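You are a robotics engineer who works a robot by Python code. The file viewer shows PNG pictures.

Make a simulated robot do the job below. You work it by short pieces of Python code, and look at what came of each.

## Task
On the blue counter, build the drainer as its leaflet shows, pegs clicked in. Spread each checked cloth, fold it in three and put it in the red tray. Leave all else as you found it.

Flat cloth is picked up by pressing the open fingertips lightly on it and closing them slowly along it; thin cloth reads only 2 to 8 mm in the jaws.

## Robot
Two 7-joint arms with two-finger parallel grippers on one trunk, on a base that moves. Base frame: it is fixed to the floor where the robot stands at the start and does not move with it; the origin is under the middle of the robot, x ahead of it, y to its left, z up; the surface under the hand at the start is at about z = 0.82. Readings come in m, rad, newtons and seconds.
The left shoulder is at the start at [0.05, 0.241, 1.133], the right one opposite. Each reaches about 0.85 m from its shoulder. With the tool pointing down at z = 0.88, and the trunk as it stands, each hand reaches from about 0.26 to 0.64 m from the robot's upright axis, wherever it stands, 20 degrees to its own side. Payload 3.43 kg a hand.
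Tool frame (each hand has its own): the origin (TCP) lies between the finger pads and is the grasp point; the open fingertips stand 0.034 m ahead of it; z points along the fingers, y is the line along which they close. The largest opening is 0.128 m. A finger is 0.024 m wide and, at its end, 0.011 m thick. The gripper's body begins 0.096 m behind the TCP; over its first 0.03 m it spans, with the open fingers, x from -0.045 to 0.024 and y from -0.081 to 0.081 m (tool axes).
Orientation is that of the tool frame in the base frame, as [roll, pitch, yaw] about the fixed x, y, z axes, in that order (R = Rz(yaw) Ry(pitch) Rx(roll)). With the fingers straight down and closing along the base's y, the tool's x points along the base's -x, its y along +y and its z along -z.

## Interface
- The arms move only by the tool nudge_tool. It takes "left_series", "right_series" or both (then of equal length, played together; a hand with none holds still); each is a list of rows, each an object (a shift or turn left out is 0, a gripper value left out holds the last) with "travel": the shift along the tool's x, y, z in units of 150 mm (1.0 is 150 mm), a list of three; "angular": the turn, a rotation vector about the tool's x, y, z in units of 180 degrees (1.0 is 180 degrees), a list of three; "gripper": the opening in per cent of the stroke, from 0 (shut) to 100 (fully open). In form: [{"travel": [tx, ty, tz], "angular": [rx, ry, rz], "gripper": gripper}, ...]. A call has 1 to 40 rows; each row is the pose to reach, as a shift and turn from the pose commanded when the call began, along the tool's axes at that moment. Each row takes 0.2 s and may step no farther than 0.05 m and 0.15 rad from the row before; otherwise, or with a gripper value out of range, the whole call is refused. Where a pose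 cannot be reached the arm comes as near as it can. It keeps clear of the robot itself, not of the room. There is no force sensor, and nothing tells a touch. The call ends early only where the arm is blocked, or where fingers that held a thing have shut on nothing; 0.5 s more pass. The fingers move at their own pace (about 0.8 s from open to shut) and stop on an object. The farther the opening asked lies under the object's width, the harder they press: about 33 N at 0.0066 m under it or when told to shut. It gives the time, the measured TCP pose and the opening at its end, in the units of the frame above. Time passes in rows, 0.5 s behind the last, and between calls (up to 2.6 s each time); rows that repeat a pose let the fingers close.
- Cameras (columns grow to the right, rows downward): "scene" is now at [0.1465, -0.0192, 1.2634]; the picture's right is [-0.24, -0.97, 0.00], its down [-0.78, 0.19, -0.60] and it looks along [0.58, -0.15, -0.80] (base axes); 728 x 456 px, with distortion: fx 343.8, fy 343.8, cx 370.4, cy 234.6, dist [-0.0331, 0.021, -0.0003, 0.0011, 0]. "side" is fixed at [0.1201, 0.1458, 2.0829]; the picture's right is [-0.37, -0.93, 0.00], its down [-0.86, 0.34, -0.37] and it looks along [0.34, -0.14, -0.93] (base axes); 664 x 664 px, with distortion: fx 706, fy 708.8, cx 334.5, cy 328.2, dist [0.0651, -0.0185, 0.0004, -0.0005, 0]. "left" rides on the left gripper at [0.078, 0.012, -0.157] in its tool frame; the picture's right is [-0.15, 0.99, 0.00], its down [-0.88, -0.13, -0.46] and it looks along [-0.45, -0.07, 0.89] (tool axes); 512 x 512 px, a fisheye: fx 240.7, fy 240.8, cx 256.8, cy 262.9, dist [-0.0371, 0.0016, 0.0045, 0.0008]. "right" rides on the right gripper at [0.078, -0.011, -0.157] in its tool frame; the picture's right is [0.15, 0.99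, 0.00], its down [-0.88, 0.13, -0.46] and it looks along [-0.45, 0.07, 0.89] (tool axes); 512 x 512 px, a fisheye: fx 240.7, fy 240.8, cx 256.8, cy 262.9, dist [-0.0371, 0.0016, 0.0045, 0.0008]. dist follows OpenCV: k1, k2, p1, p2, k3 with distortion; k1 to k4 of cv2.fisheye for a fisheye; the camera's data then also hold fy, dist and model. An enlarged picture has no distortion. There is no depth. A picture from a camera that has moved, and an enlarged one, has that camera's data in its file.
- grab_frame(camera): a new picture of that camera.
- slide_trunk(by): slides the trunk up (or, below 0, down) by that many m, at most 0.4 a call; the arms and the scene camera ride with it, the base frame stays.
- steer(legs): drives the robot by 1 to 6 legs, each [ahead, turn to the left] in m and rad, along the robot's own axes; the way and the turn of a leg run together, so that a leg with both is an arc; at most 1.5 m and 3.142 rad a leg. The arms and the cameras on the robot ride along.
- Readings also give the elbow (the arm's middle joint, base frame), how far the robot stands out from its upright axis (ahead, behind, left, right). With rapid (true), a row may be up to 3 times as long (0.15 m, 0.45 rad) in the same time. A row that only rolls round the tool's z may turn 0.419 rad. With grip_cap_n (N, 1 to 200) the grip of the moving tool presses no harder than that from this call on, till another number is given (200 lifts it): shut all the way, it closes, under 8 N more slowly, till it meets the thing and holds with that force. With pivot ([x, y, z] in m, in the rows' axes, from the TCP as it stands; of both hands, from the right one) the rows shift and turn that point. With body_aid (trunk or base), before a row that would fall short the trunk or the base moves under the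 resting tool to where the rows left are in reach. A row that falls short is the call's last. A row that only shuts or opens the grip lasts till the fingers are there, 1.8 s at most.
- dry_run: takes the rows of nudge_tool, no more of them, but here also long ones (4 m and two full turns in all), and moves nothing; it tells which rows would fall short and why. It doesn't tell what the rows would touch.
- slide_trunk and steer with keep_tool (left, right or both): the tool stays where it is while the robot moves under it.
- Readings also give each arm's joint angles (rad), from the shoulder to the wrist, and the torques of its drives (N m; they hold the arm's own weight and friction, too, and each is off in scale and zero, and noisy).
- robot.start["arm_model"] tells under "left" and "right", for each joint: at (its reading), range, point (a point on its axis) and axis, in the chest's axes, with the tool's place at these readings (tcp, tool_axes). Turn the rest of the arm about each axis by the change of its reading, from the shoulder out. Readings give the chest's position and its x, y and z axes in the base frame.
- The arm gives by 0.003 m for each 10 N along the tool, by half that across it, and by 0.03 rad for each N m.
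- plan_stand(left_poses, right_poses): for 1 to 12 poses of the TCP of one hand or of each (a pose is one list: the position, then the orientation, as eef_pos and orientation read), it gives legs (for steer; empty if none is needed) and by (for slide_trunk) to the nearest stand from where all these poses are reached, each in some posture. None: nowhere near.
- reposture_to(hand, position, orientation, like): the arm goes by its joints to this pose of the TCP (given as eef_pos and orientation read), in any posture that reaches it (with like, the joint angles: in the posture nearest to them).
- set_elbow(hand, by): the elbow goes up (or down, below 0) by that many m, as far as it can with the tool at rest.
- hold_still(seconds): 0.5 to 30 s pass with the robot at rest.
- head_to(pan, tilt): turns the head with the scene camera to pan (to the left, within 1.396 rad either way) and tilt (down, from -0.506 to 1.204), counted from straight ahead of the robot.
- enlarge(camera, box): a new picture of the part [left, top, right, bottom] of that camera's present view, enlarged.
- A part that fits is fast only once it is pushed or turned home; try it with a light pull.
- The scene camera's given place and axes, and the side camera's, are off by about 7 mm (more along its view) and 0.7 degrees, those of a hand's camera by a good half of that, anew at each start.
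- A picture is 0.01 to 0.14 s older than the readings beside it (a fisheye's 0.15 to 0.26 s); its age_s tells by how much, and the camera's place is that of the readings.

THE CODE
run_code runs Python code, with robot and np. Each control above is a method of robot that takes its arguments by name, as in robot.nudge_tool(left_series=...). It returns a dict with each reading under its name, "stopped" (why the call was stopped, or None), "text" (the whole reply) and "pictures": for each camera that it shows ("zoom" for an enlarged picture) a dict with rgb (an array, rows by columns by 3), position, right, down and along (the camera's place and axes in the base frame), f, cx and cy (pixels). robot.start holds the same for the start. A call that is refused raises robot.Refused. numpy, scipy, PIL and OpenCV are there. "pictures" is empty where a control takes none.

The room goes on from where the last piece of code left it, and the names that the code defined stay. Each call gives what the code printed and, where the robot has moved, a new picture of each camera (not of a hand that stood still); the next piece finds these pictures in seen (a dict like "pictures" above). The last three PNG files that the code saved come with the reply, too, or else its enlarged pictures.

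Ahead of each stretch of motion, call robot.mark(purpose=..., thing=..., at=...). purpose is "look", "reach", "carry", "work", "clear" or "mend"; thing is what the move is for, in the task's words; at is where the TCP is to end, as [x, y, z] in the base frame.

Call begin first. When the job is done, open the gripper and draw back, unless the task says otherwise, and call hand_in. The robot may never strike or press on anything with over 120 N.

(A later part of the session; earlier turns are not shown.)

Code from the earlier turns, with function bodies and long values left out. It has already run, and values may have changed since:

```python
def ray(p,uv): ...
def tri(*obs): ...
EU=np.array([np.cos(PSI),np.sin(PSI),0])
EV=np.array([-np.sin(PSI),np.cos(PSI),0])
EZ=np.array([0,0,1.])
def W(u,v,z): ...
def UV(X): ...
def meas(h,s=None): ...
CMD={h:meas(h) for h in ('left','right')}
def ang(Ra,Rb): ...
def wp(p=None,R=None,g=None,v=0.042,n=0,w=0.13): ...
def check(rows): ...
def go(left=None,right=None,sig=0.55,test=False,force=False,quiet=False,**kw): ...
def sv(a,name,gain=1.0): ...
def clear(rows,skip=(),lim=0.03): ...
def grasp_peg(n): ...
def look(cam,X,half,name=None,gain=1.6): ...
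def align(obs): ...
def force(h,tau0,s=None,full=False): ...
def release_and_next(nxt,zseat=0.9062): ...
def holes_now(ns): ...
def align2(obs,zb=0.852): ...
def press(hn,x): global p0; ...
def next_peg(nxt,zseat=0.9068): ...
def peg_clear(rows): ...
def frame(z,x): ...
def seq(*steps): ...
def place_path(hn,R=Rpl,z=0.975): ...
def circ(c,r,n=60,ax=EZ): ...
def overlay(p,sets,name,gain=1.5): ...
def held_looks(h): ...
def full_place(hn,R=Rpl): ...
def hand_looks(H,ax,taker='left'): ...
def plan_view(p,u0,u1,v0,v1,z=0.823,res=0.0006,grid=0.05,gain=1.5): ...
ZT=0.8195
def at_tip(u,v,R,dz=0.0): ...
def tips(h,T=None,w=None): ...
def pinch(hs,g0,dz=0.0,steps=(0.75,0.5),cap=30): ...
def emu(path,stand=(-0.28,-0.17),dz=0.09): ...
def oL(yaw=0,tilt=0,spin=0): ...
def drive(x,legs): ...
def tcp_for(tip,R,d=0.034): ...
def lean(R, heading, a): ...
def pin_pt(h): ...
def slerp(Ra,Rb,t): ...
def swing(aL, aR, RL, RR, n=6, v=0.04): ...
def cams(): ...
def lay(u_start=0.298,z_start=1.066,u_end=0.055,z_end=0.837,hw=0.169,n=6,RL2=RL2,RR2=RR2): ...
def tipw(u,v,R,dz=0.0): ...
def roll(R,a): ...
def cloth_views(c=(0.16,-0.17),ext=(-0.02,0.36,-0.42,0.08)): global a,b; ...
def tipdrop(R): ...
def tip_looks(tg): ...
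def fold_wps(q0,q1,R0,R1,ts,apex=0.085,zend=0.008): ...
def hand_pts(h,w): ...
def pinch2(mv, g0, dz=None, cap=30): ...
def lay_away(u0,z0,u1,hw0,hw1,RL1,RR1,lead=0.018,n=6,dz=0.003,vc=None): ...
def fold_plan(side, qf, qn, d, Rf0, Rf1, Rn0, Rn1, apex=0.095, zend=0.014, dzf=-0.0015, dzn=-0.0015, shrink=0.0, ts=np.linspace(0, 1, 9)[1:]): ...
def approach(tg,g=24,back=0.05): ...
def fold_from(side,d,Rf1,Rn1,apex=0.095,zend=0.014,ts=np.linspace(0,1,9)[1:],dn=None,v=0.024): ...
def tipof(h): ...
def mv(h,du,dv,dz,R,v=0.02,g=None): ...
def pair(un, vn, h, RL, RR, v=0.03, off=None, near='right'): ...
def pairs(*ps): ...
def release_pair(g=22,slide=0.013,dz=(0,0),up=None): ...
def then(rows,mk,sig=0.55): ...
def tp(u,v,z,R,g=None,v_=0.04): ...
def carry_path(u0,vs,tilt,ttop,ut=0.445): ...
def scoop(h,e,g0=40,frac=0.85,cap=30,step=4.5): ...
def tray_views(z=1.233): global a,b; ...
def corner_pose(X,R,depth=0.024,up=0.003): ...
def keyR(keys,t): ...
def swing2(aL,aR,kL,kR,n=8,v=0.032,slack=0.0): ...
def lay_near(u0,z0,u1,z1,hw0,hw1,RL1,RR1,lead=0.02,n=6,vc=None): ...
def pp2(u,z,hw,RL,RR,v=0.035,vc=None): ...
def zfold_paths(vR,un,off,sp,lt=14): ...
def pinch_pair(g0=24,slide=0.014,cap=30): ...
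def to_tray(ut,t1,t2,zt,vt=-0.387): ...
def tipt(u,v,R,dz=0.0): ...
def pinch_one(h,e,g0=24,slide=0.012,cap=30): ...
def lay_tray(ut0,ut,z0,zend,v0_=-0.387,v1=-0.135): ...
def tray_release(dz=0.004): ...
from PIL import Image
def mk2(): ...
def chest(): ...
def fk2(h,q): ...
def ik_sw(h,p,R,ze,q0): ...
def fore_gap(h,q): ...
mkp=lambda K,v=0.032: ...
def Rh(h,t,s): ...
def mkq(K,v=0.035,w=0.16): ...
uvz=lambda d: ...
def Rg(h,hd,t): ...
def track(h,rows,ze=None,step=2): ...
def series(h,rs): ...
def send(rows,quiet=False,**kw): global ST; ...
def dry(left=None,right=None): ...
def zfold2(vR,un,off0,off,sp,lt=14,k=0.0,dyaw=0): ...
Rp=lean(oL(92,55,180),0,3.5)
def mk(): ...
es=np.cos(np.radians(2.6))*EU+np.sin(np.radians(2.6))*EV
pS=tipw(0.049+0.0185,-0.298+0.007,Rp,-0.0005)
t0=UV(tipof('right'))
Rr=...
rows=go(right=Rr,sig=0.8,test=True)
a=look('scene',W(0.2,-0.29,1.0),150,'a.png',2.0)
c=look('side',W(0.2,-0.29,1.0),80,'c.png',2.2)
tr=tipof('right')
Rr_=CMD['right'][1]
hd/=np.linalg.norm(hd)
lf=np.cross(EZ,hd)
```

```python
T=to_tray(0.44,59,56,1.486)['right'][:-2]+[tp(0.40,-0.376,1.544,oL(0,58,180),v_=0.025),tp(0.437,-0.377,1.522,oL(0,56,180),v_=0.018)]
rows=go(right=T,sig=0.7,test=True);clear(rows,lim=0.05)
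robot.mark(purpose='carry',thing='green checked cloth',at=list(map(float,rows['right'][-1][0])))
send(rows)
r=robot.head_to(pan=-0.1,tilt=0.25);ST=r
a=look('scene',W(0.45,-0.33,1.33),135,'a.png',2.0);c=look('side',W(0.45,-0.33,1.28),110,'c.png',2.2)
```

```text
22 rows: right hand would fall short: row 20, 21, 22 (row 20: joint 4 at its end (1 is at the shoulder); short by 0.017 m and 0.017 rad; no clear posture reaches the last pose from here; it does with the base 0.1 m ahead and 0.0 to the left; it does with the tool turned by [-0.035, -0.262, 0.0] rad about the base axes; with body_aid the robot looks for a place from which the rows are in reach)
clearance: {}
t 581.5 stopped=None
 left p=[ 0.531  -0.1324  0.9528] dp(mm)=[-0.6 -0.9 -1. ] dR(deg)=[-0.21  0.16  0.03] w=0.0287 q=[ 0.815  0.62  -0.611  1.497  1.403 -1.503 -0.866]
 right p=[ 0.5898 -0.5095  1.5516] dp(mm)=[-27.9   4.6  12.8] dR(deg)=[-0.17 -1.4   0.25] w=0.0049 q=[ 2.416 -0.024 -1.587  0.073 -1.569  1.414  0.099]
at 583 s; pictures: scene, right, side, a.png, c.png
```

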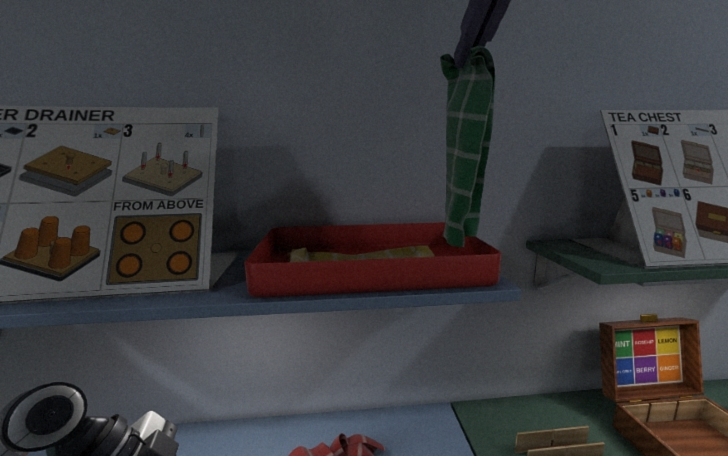

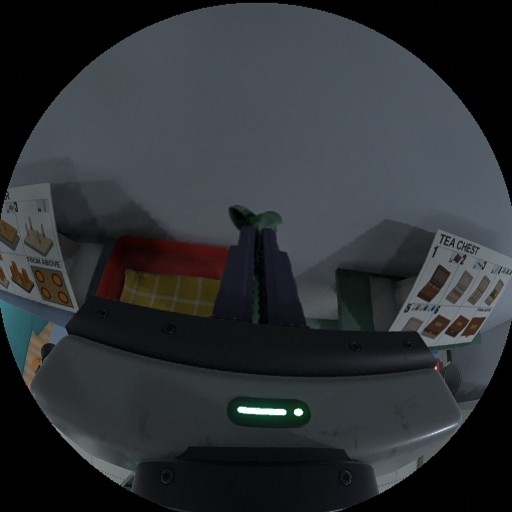

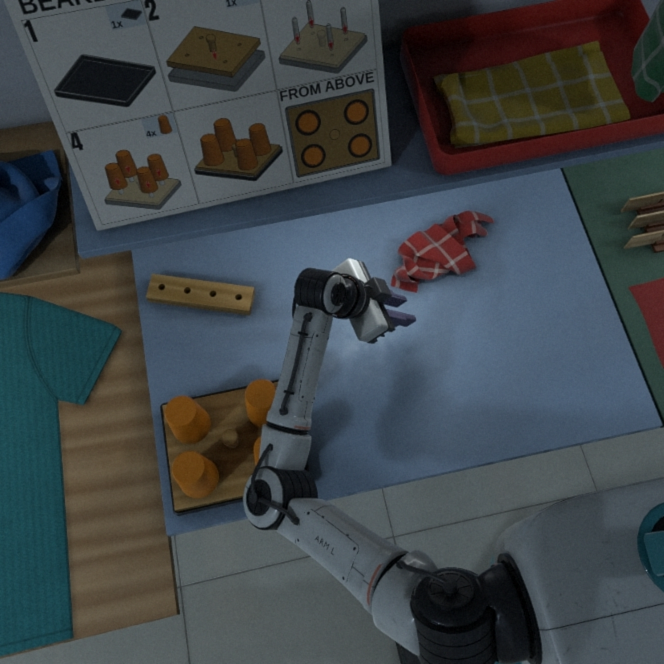

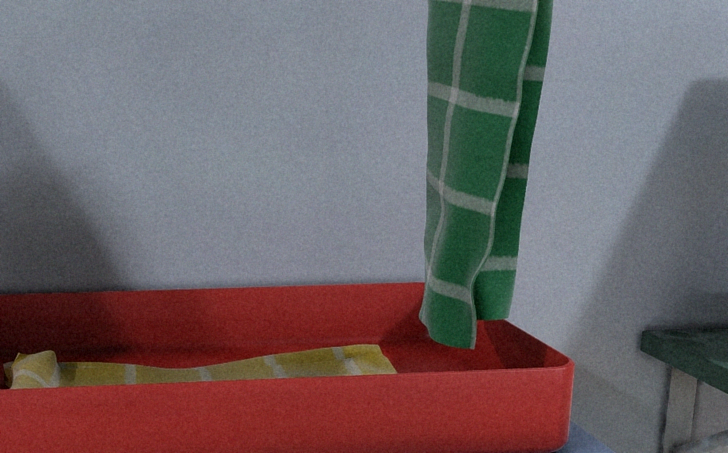

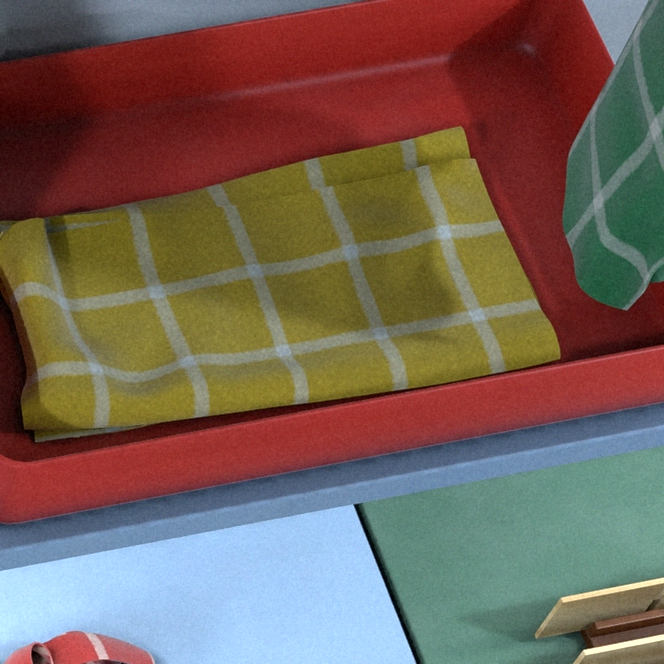

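```python
print(robot.dry_run(right_series=[{'travel':[0,0,0]}])['text'][:300])
p_,R_=meas('right')
for i in (17,18,19,20,21): print(i+1,np.round((p_-rows['right'][i][0])*1e3,1),round(np.degrees(ang(R_,rows['right'][i][1])),2))
CMD['right']=(p_+np.array([0,0,0.0005]),R_);print(UV(tipof('right')))
for nm,ob in (('near corner',((a,(474,349)),(c,(627,310)))),('st',((a,(430,338)),(c,(577,283)))),('x',((a,(432,284)),(c,(600,205))))):
    X,e=tri(*ob);print(nm,np.round(UV(X),3),e)
for uv in ((510,318),(420,318)):
    o,dd=ray(a,uv);print(uv,[np.round(UV(o+dd*((uu-UV(o)[0])/(dd@EU))),3).tolist() for uu in (0.40,0.44,0.48)])
```

```text
every row is in reach
18 [18.5 -2.8 -7.8] 0.85
19 [-0.   0.2 -2.1] 0.12
20 [-14.8   2.9   5.6] 0.75
21 [-24.7   4.7  11.2] 1.26
22 [-27.9   5.3  13. ] 1.43
[ 0.409  -0.376   1.5361]
near corner [ 0.363 -0.371  1.276] [0.0004, 0.0004]
st [ 0.381 -0.352  1.278] [0.0005, 0.0005]
x [ 0.401 -0.359  1.305] [0.0011, 0.0011]
(510, 318) [[0.4, -0.405, 1.283], [0.44, -0.422, 1.273], [0.48, -0.44, 1.263]]
(420, 318) [[0.4, -0.352, 1.285], [0.44, -0.365, 1.275], [0.48, -0.378, 1.265]]
at 583 s; pictures: scene, side
```

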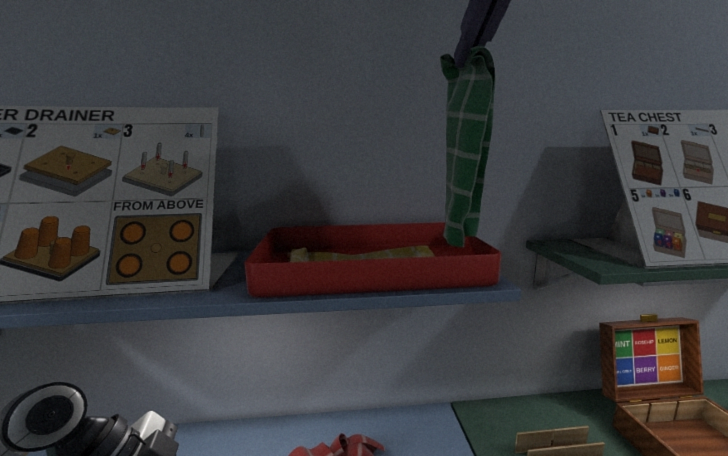

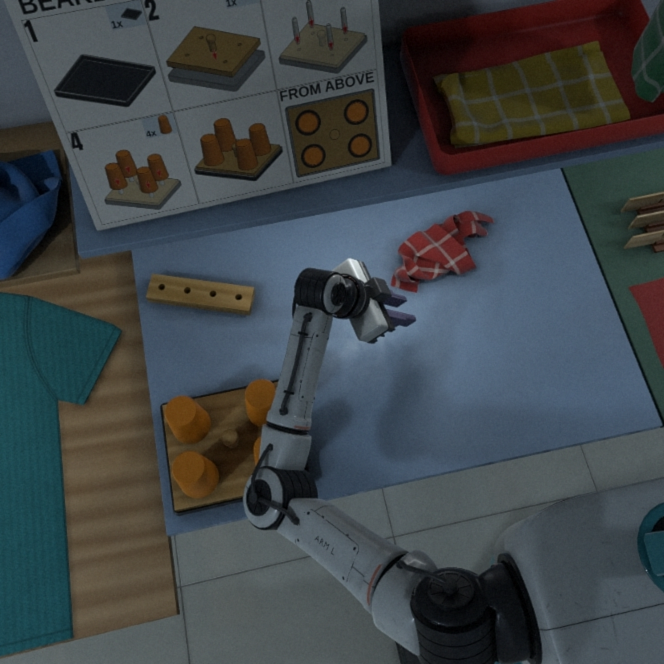

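```python
T=[tp(0.424,-0.373,1.52,oL(0,58,180),v_=0.016),tp(0.438,-0.37,1.497,oL(0,57,180),v_=0.016),tp(0.444,-0.34,1.476,oL(0,56,180),v_=0.018),tp(0.452,-0.235,1.371,oL(0,55,180),v_=0.025),tp(0.457,-0.131,1.262,oL(0,53,180),v_=0.023)]
rows=go(right=T,test=True);clear(rows,lim=0.04)
if 'every row' in check(rows):
    robot.mark(purpose='carry',thing='green checked cloth',at=list(map(float,rows['right'][-1][0])))
    send(rows)
    tray_views(z=1.245)
```

```text
20 rows: every row is in reach
clearance: {'r:shelf': (0.027, 19), 'r:leaflet': (0.04, 19), 'r:rimF': (0.031, 19), 'r:rimL': (0.031, 19)}
t 587.5 stopped=None
 left p=[ 0.5311 -0.1321  0.9528] dp(mm)=[-0.5 -0.6 -1. ] dR(deg)=[-0.21  0.16  0.03] w=0.0287 q=[ 0.815  0.62  -0.611  1.497  1.401 -1.503 -0.866]
 right p=[ 0.677  -0.2746  1.2789] dp(mm)=[-0.  -0.1 -1.2] dR(deg)=[ 0.01 -0.29  0.13] w=0.0049 q=[ 2.066 -0.131 -1.789  0.794 -1.787  1.164  1.018]
at 588 s; pictures: scene, right, side, a.png, b.png
```

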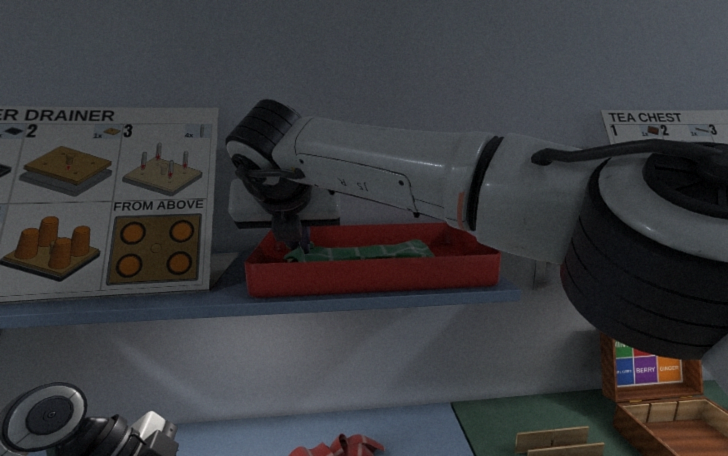

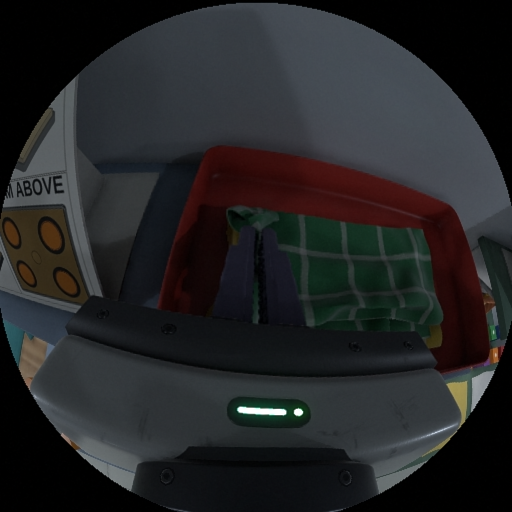

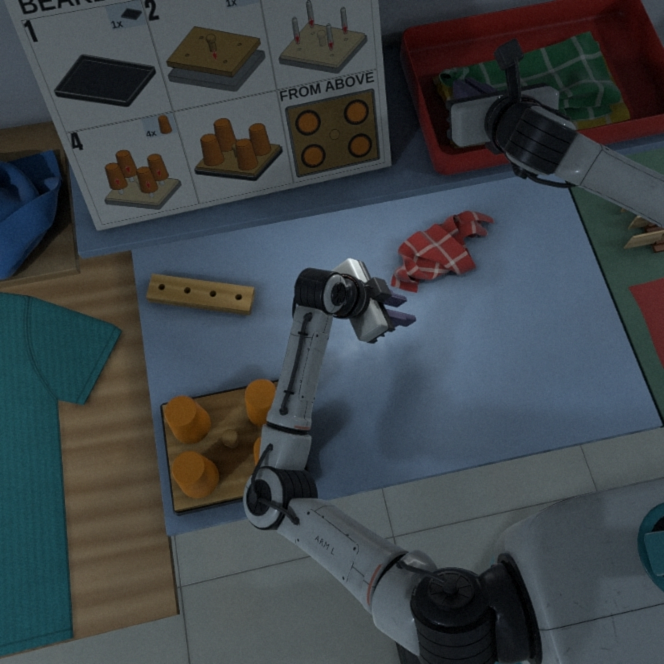

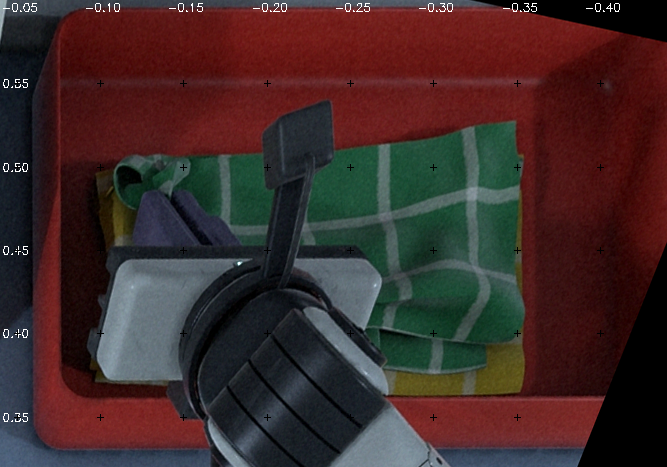

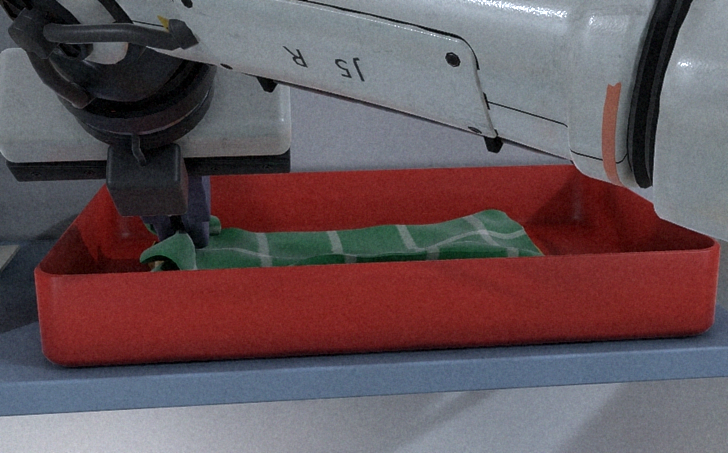

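```python
rows=tray_release();t=check(rows);print(t);clear(rows,lim=0.03)
if 'every row' in t:
    robot.mark(purpose='clear',thing='green checked cloth',at=list(map(float,rows['right'][-1][0])))
    send(rows)
    tray_views(z=1.245)
    z=look('right',W(0.45,-0.22,1.245),110,'c.png',2.0)
```

```text
every row is in reach
clearance: {'r:shelf': (0.023, 0), 'r:leaflet': (0.028, 3), 'r:rimF': (0.027, 0), 'r:rimL': (0.012, 3)}
t 590.5 stopped=None
 left p=[ 0.5311 -0.1319  0.9527] dp(mm)=[-0.5 -0.4 -1.1] dR(deg)=[-0.21  0.16  0.03] w=0.0287 q=[ 0.815  0.62  -0.611  1.497  1.403 -1.503 -0.866]
 right p=[ 0.5886 -0.333   1.3621] dp(mm)=[-0.9  0.8 -0.5] dR(deg)=[ 0.12 -0.2  -0.16] w=0.0380 q=[ 2.279  0.26  -1.705  1.3   -1.688  1.232  0.984]
at 591 s; pictures: scene, right, side, a.png, b.png, c.png
```

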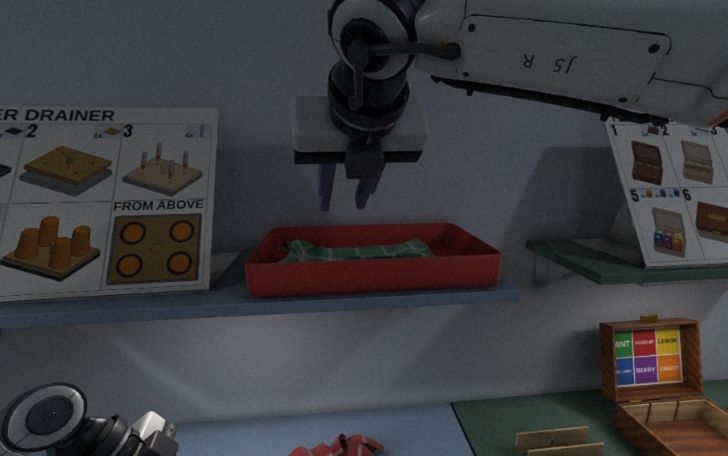

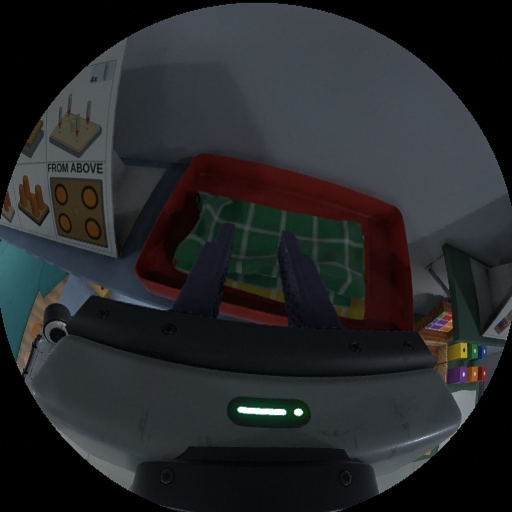

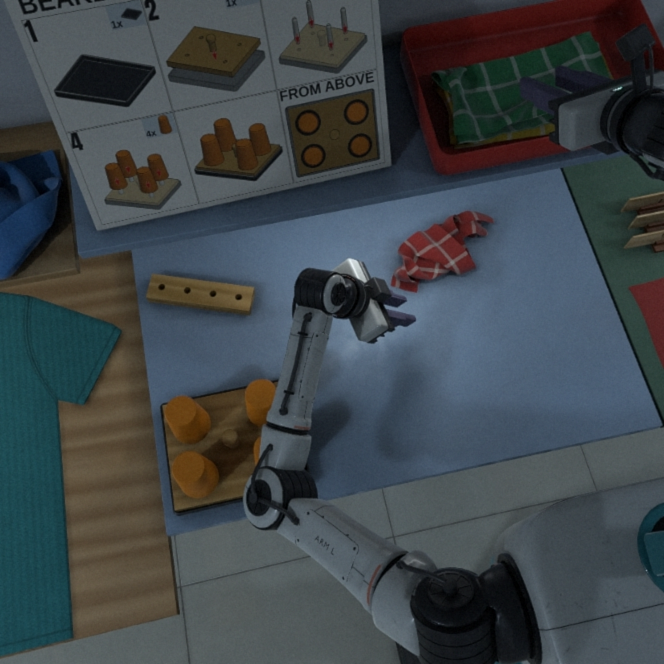

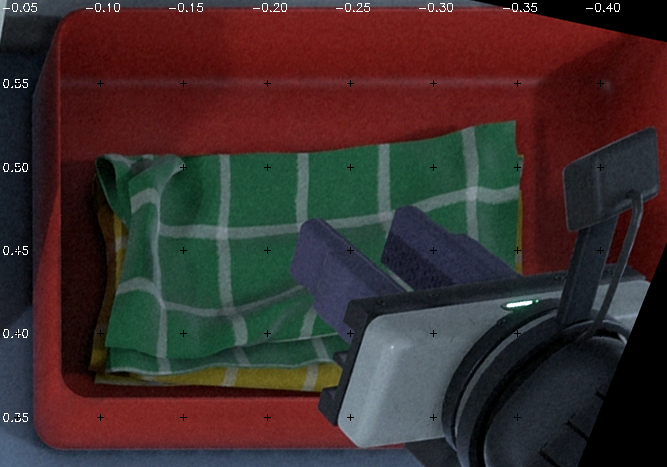

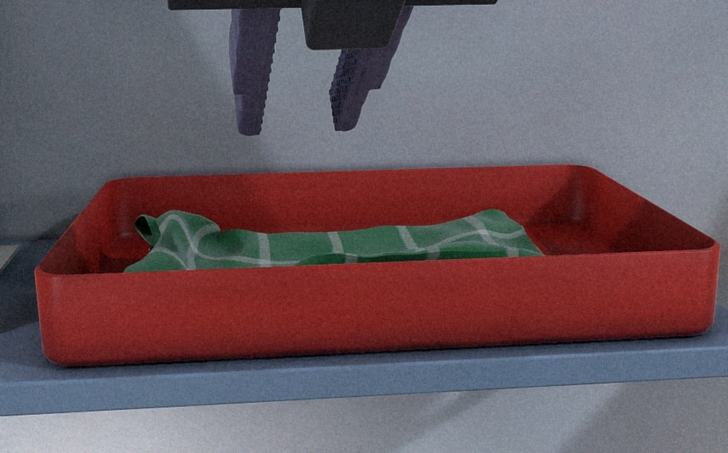

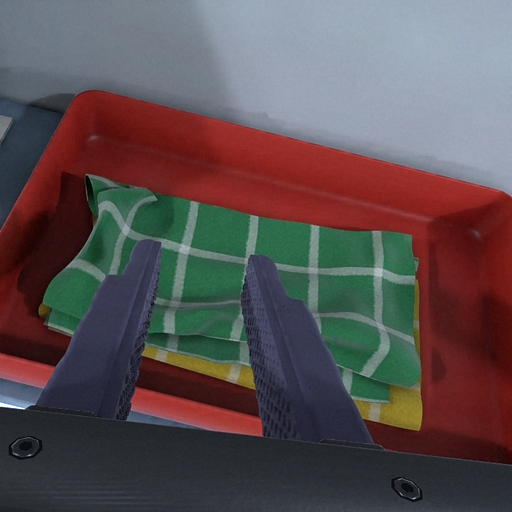

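```python
X=W(0.49,-0.125,1.26)
a=look('right',X,28,'a.png',2.4);b=look('scene',X,40,'b.png',2.4);c=look('side',X,45,'c.png',2.6)
```

```text
at 591 s; pictures: a.png, b.png, c.png
```

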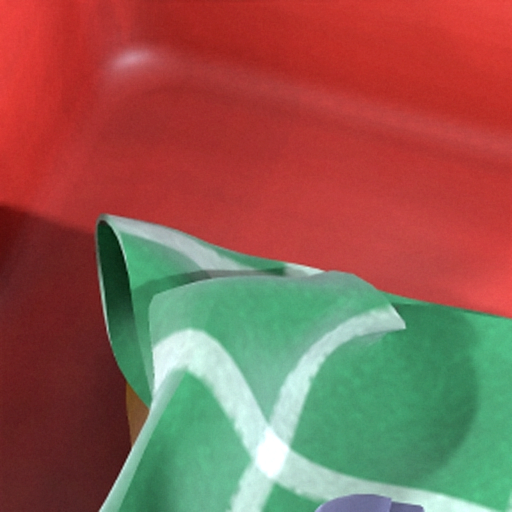

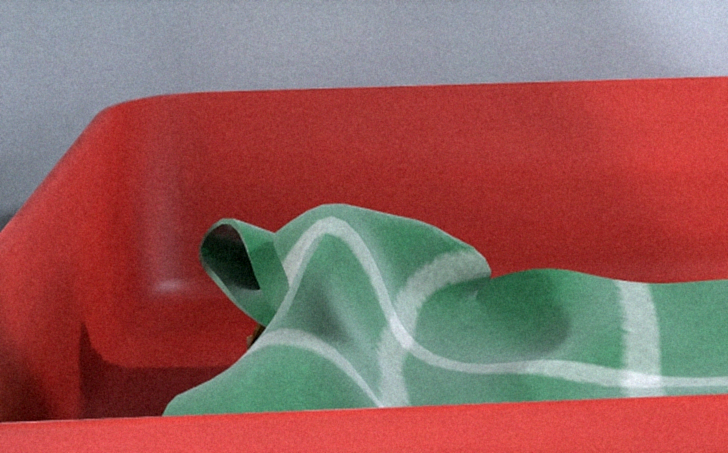

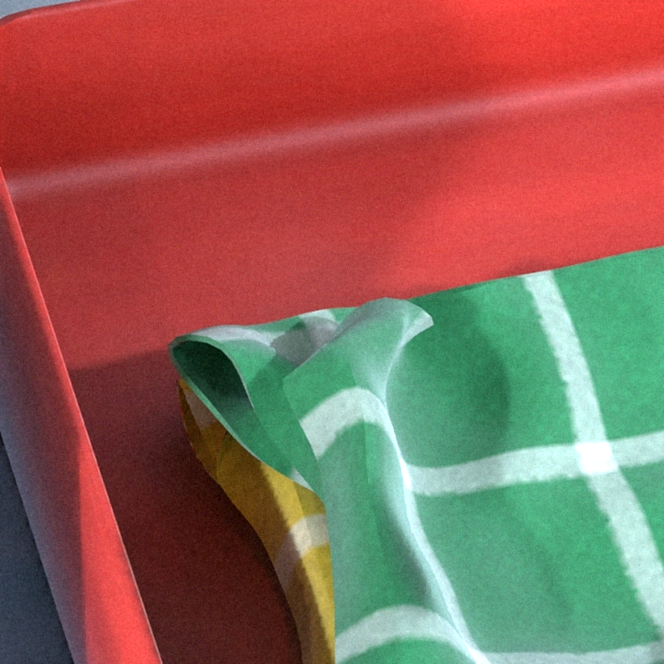

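```python
for nm,ob in (('pleat tip',((a,(404,326)),(b,(490,275)),(c,(433,322)))),('loop',((a,(105,217)),(b,(222,220)),(c,(172,343)))),('cross',((a,(270,455)),(b,(400,340)),(c,(405,470)))),('flat',((b,(643,380)),(c,(595,457)))),('flat edge',((b,(632,281)),(c,(537,273)))),('pleat top',((a,(190,340)),(b,(330,225)),(c,(360,400)))),('end',((a,(155,297)),(b,(273,235)),(c,(284,378))))):
    X,e=tri(*ob);print(nm,np.round(UV(X),3),e)
Rs=oL(0,53,180)
T=[tp(0.45,-0.20,1.30,oL(2,53,180),0,v_=0.035),tp(0.492,-0.19,1.264,Rs,v_=0.025),tp(0.493,-0.165,1.257,Rs,v_=0.015),tp(0.493,-0.112,1.257,Rs,v_=0.014),tp(0.48,-0.108,1.30,Rs,v_=0.025),tp(0.38,-0.20,1.345,oL(8,54,180))]
rows=go(right=T,test=True,sig=0.45);clear(rows,lim=0.04)
```

```text
pleat tip [ 0.496 -0.149  1.248] [0.0009, 0.0008, 0.0011]
loop [ 0.494 -0.096  1.259] [0.0007, 0.0028, 0.0022]
cross [ 0.464 -0.134  1.245] [0.001, 0.0009, 0.0013]
flat [ 0.469 -0.178  1.233] [0.0001, 0.0001]
flat edge [ 0.51  -0.176  1.241] [0.0004, 0.0004]
pleat top [ 0.466 -0.122  1.267] [0.0016, 0.0011, 0.001]
end [ 0.477 -0.11   1.262] [0.0005, 0.0008, 0.001]
18 rows: right hand would fall short: row 10, 11, 12, 13, 14 (row 10: the arm would meet the robot's body; short by 0.003 m and 0.0 rad; another posture of the arm reaches the last pose; with body_aid the robot looks for a place from which the rows are in reach)
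clearance: {'r:shelf': (0.022, 8), 'r:leaflet': (0.019, 12), 'r:rimF': (0.029, 8), 'r:rimL': (0.006, 11)}
at 591 s; pictures: scene, side
```

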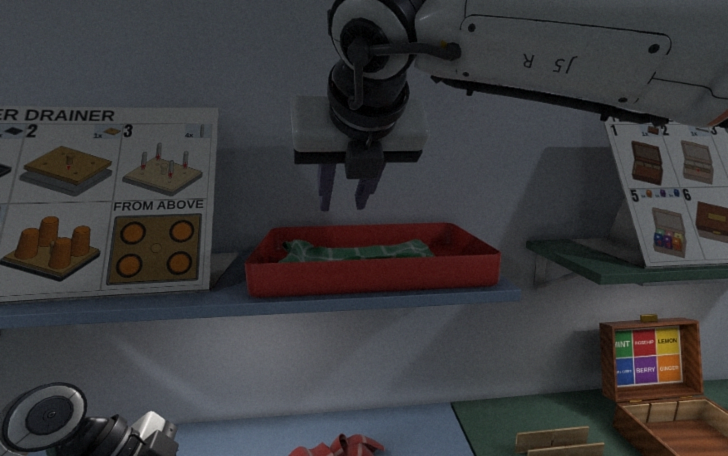

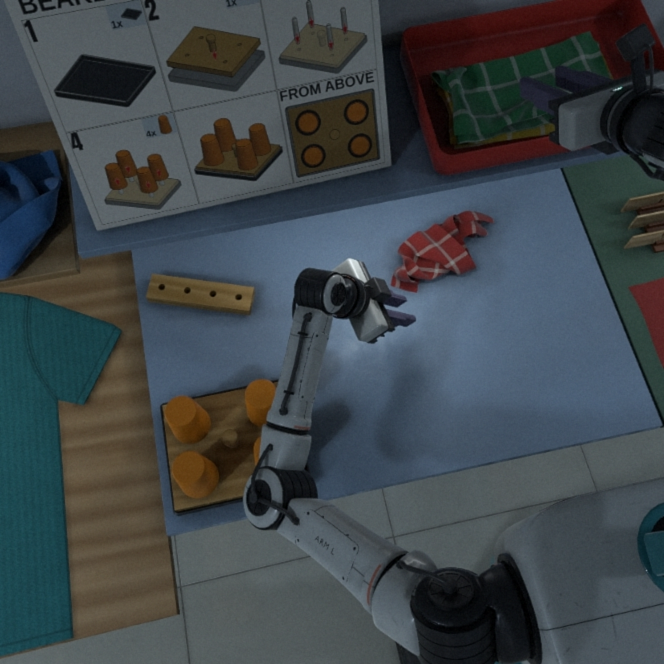

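```python
Rs=oL(14,55,180)
T=[tp(0.44,-0.20,1.305,oL(11,55,180),0,v_=0.03),tp(0.481,-0.192,1.263,Rs,v_=0.022),tp(0.483,-0.172,1.2535,Rs,v_=0.014),tp(0.483,-0.135,1.255,Rs,v_=0.013),tp(0.483,-0.112,1.258,Rs,v_=0.012),tp(0.468,-0.113,1.305,Rs,v_=0.025),tp(0.36,-0.22,1.35,oL(16,54,180))]
rows=go(right=T,test=True,sig=0.45);clear(rows,lim=0.04)
```

```text
19 rows: every row is in reach
clearance: {'r:shelf': (0.019, 7), 'r:rimF': (0.015, 7), 'r:rimL': (0.014, 12)}
at 591 s; pictures: scene, side
```

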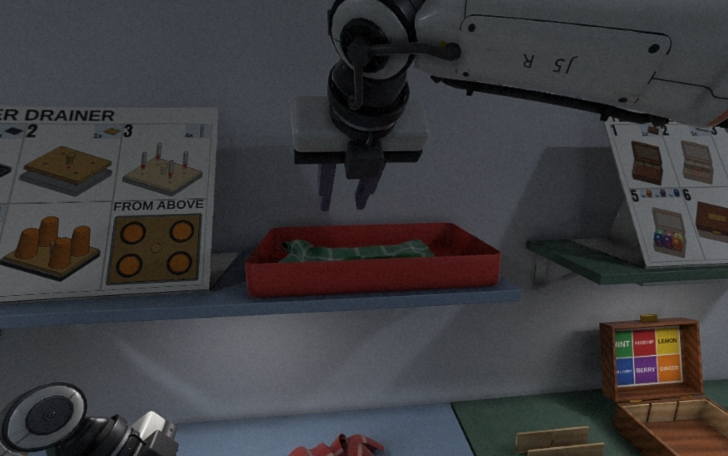

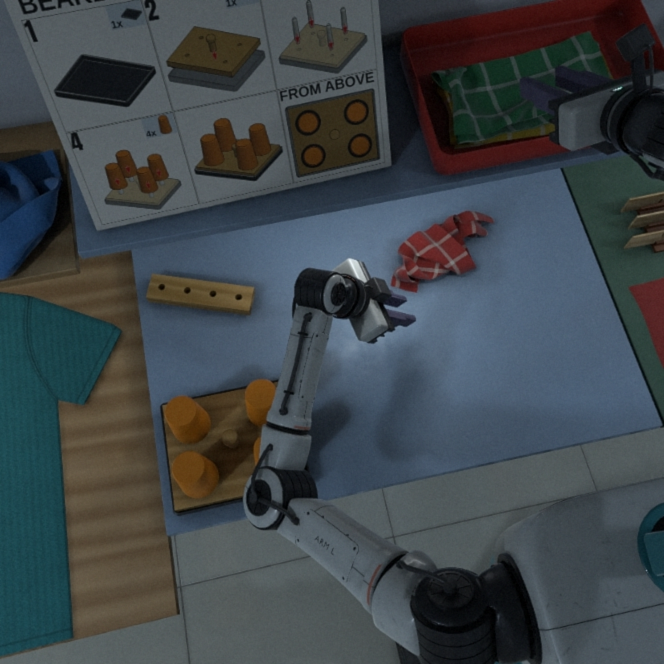

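```python
Rs=oL(14,53,180)
T=[tp(0.44,-0.20,1.305,oL(11,54,180),0,v_=0.03),tp(0.480,-0.192,1.263,Rs,v_=0.022),tp(0.482,-0.172,1.2535,Rs,v_=0.014),tp(0.482,-0.135,1.255,Rs,v_=0.013),tp(0.482,-0.112,1.258,Rs,v_=0.012),tp(0.468,-0.113,1.305,Rs,v_=0.025),tp(0.33,-0.26,1.355,oL(20,54,180),38)]
rows=go(right=T,test=True,sig=0.45);clear(rows,lim=0.04)
if 'every row' in check(rows):
    robot.mark(purpose='work',thing='green checked cloth',at=list(map(float,W(0.482,-0.112,1.258)-0.03*Rs[:,2])))
    send(rows)
    tray_views(z=1.24)
    c=look('side',W(0.48,-0.14,1.25),55,'c.png',2.6)
```

```text
21 rows: every row is in reach
clearance: {'r:shelf': (0.019, 7), 'r:rimF': (0.02, 7), 'r:rimL': (0.011, 12)}
t 595.2 stopped=None
 left p=[ 0.5312 -0.1321  0.9527] dp(mm)=[-0.4 -0.6 -1.1] dR(deg)=[-0.21  0.16  0.03] w=0.0287 q=[ 0.815  0.62  -0.611  1.497  1.403 -1.504 -0.864]
 right p=[ 0.5313 -0.3908  1.3728] dp(mm)=[ 0.1 -0.5  0.2] dR(deg)=[ 0.17  0.12 -0.09] w=0.0486 q=[ 2.285  0.593 -1.6    1.571 -1.574  1.201  0.744]
at 595 s; pictures: scene, right, side, a.png, b.png, c.png
```

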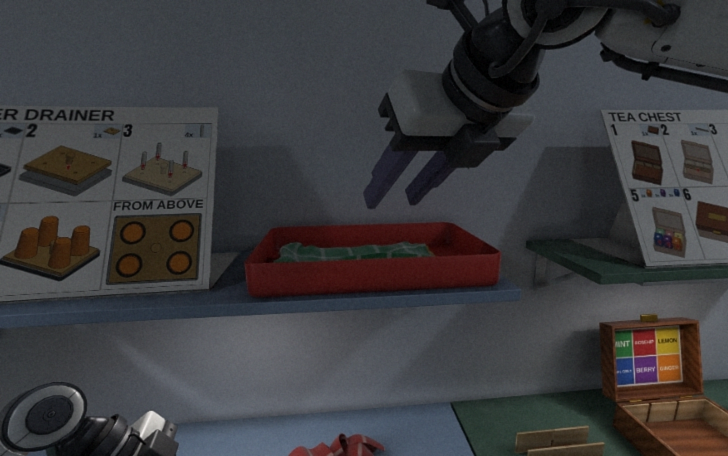

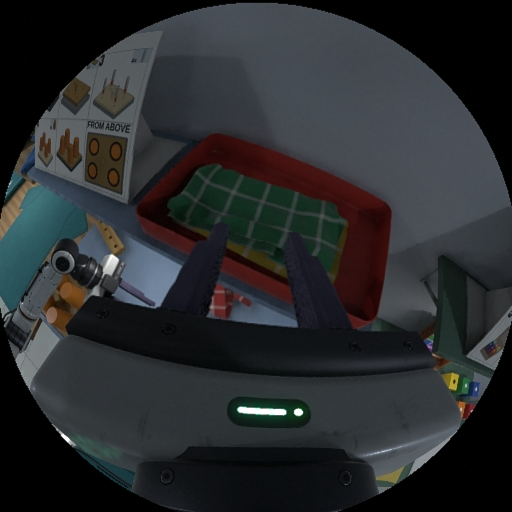

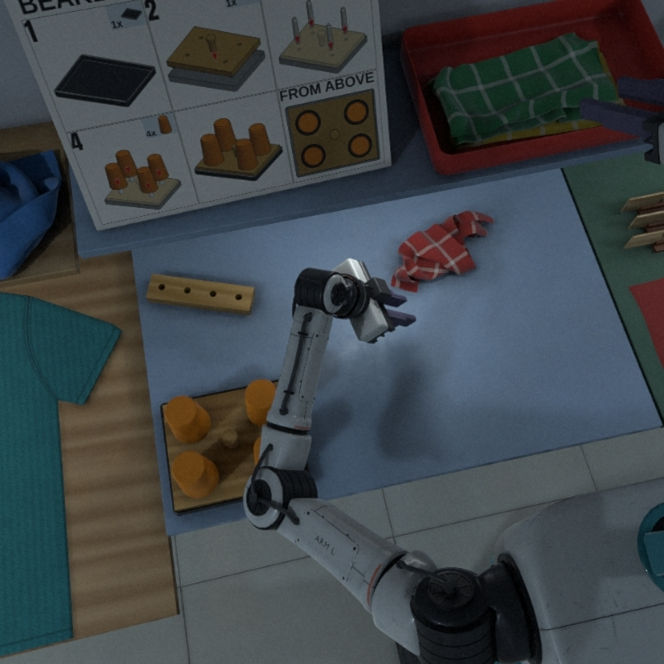

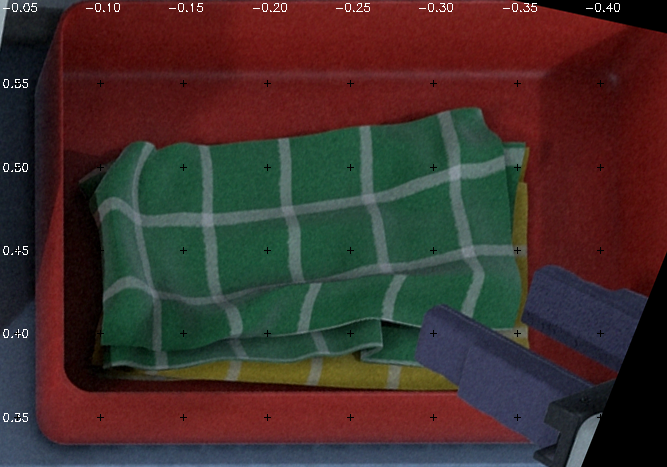

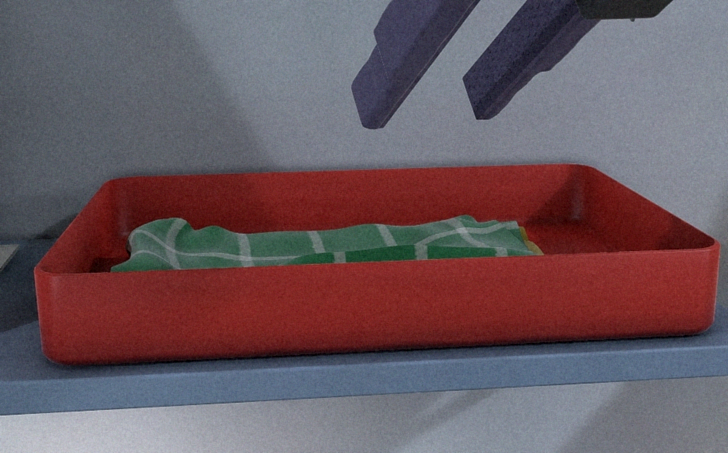

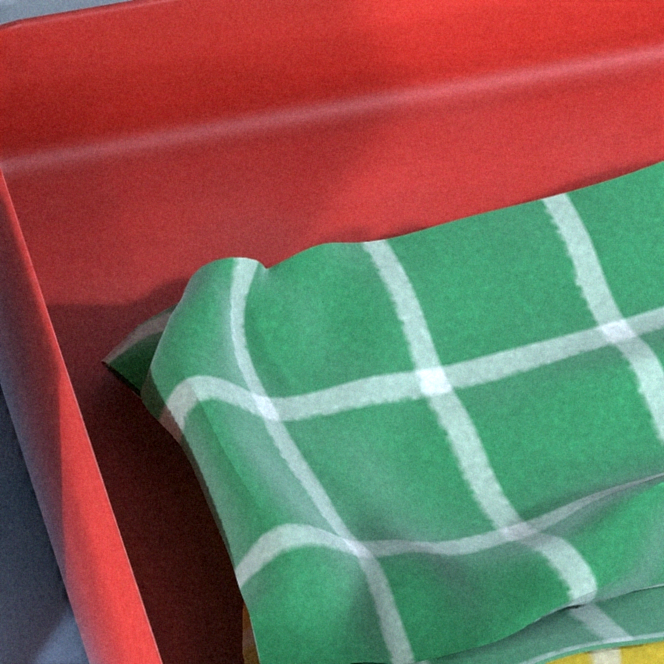

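```python
r=robot.head_to(pan=0.0,tilt=0.80);ST=r
Xr=W(0.40,-0.15,0.835)
a=look('scene',Xr,62,'a.png',2.0);b=look('side',Xr,60,'b.png',2.0);c=look('left',W(0.39,-0.1,0.835),58,'c.png',2.6)
for n,k in (('a',1.8),('b',1.6),('c',2.0)):
    im=Image.open(n+'.png');im.resize((int(im.width*k),int(im.height*k)),Image.LANCZOS).save(n+'.png')
```

```text
at 597 s; pictures: scene, side, a.png, b.png, c.png
```

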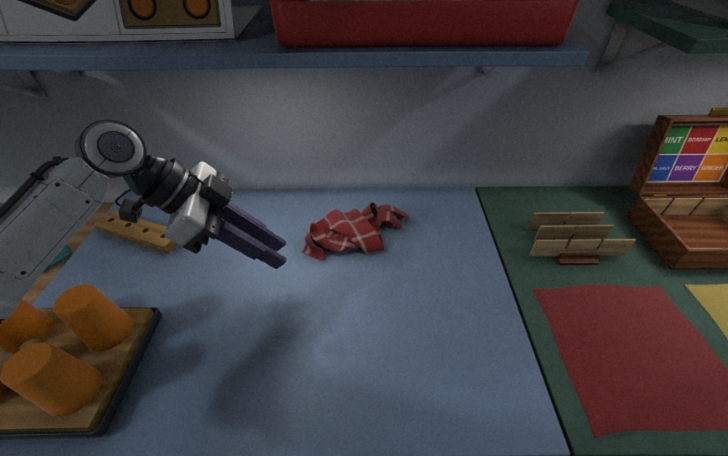

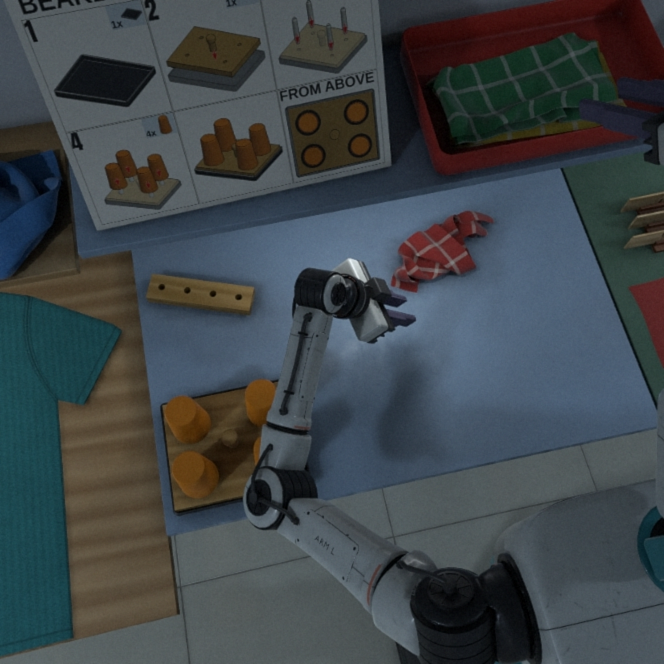

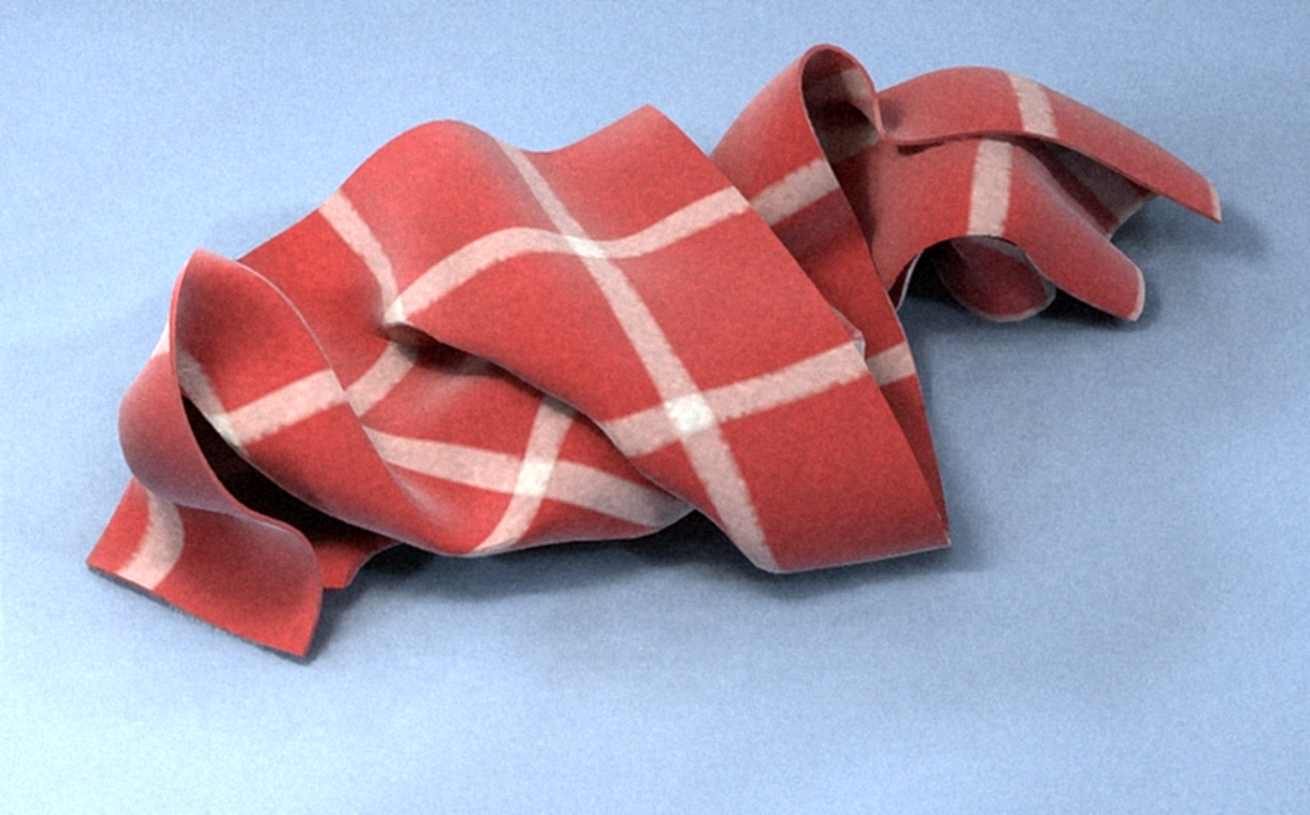

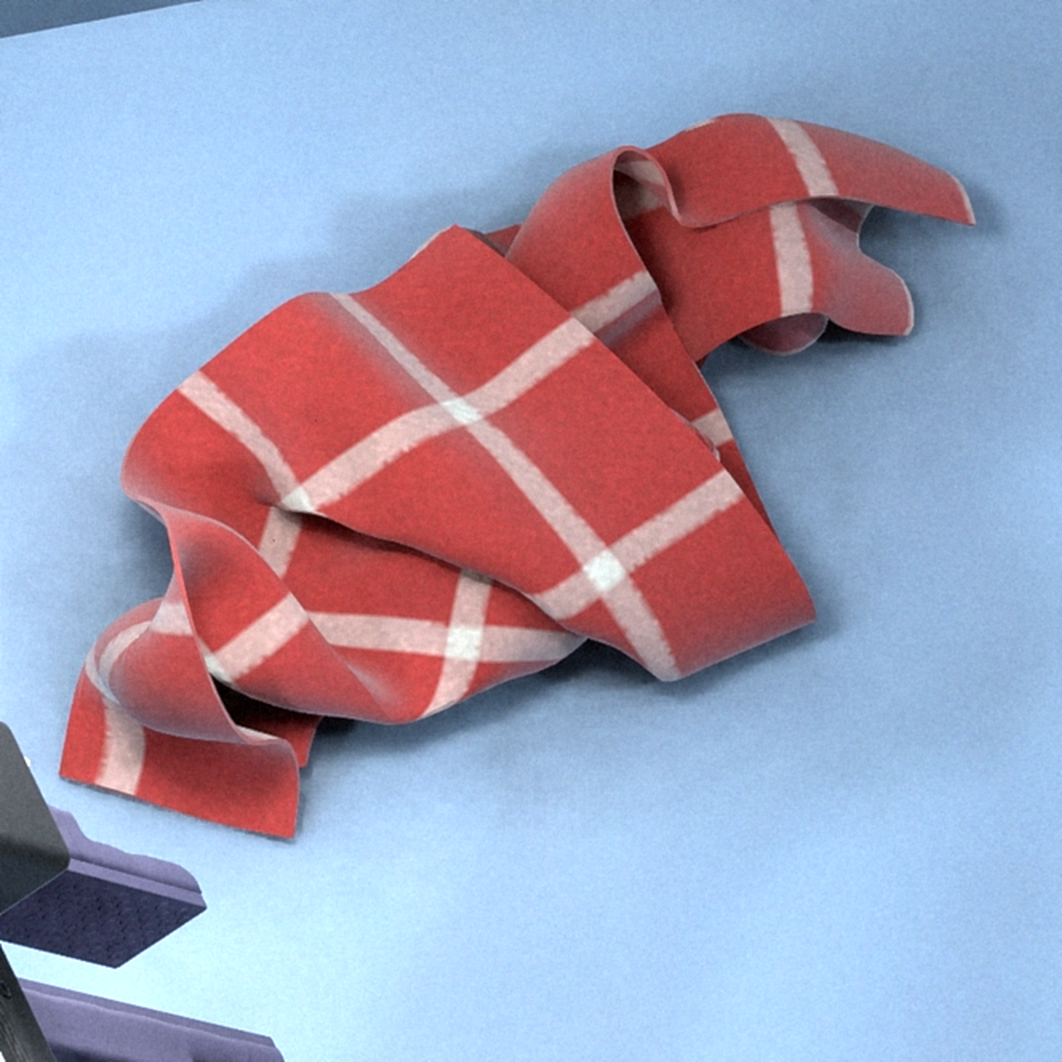

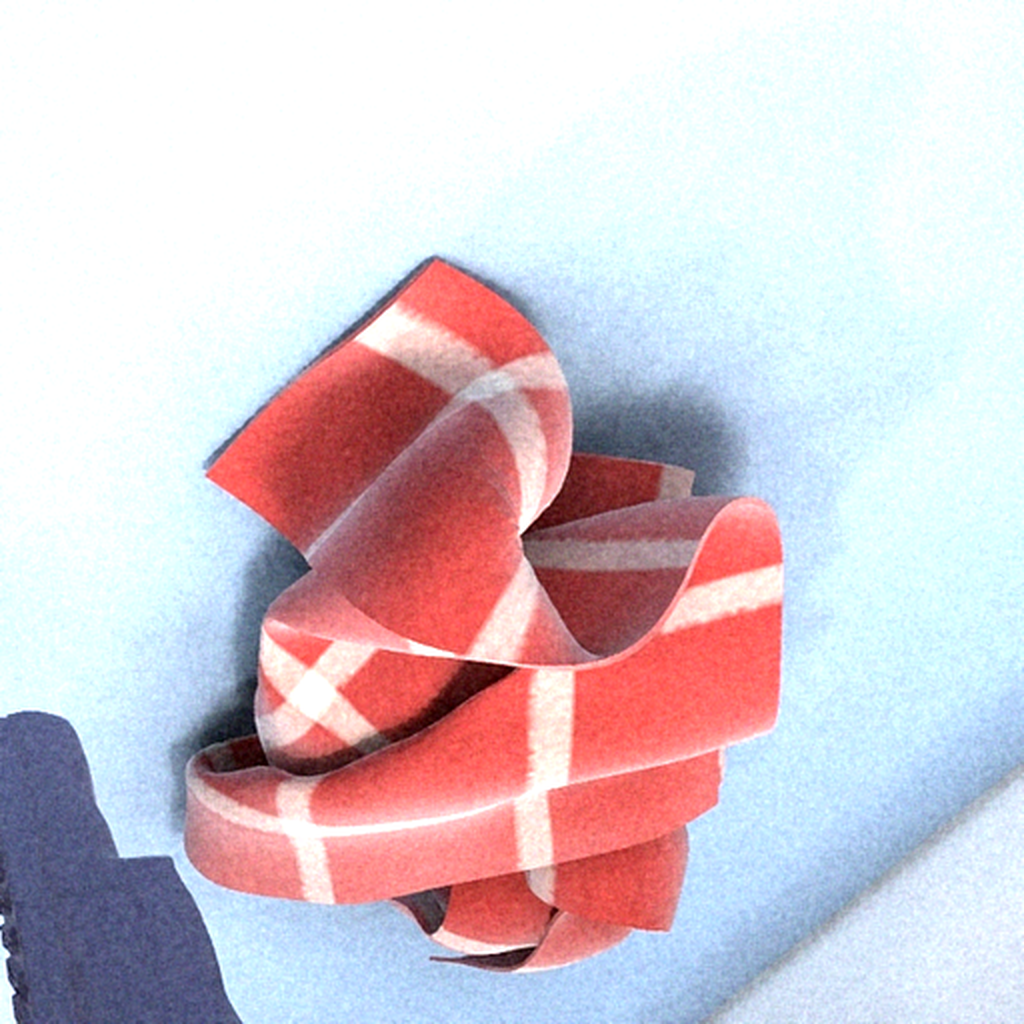

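```python
aR,bR,cR=a,b,c
A_=lambda x,y:(aR,(x/1.8,y/1.8));B_=lambda x,y:(bR,(x/1.6,y/1.6));C_=lambda x,y:(cR,(x/2,y/2))
pts={'rB':(A_(305,656),B_(295,839),C_(207,473)),'rA':(A_(87,563),B_(60,776),C_(436,258)),'stripe':(A_(137,583),B_(118,789),C_(372,322)),
'edge1':(A_(310,540),B_(293,742),C_(310,562)),'edge st':(A_(255,515),B_(255,738),C_(335,530)),'low':(A_(348,586),B_(305,766)),'rT':(A_(1220,220),B_(975,224),C_(430,960)),'peak':(A_(198,250),B_(170,520),C_(590,665))}
Q={}
for k,ob in pts.items():
    X,e=tri(*ob);Q[k]=X;print(k,np.round(UV(X),4),e)
print(np.linalg.norm(Q['stripe']-Q['rB']),np.linalg.norm(Q['rA']-Q['rB']))
sv(plan_view(bR,0.32,0.46,-0.16,0.0,z=0.823,res=0.0002,grid=0.02,gain=1.9),'a.png')
z=look('scene',Q['rB'],22,'b.png',2.2);z2=look('left',Q['rB'],25,'c.png',2.4)
```

```text
rB [ 0.344  -0.0824  0.8233] [0.0004, 0.0003, 0.0007]
rA [ 0.3704 -0.036   0.8219] [0.0005, 0.0004, 0.0009]
stripe [ 0.3634 -0.0473  0.8237] [0.0006, 0.0001, 0.0006]
edge1 [ 0.3588 -0.084   0.8424] [0.0016, 0.0006, 0.0021]
edge st [ 0.3604 -0.0741  0.8456] [0.0006, 0.0013, 0.0009]
low [ 0.3602 -0.0891  0.8245] [0.0005, 0.0005]
rT [ 0.4543 -0.2692  0.8358] [0.0005, 0.0004, 0.0003]
peak [ 0.394  -0.063   0.8842] [0.0005, 0.0025, 0.0026]
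0.040175377429064865 0.05344495848856146
at 597 s; pictures: a.png, b.png, c.png
```

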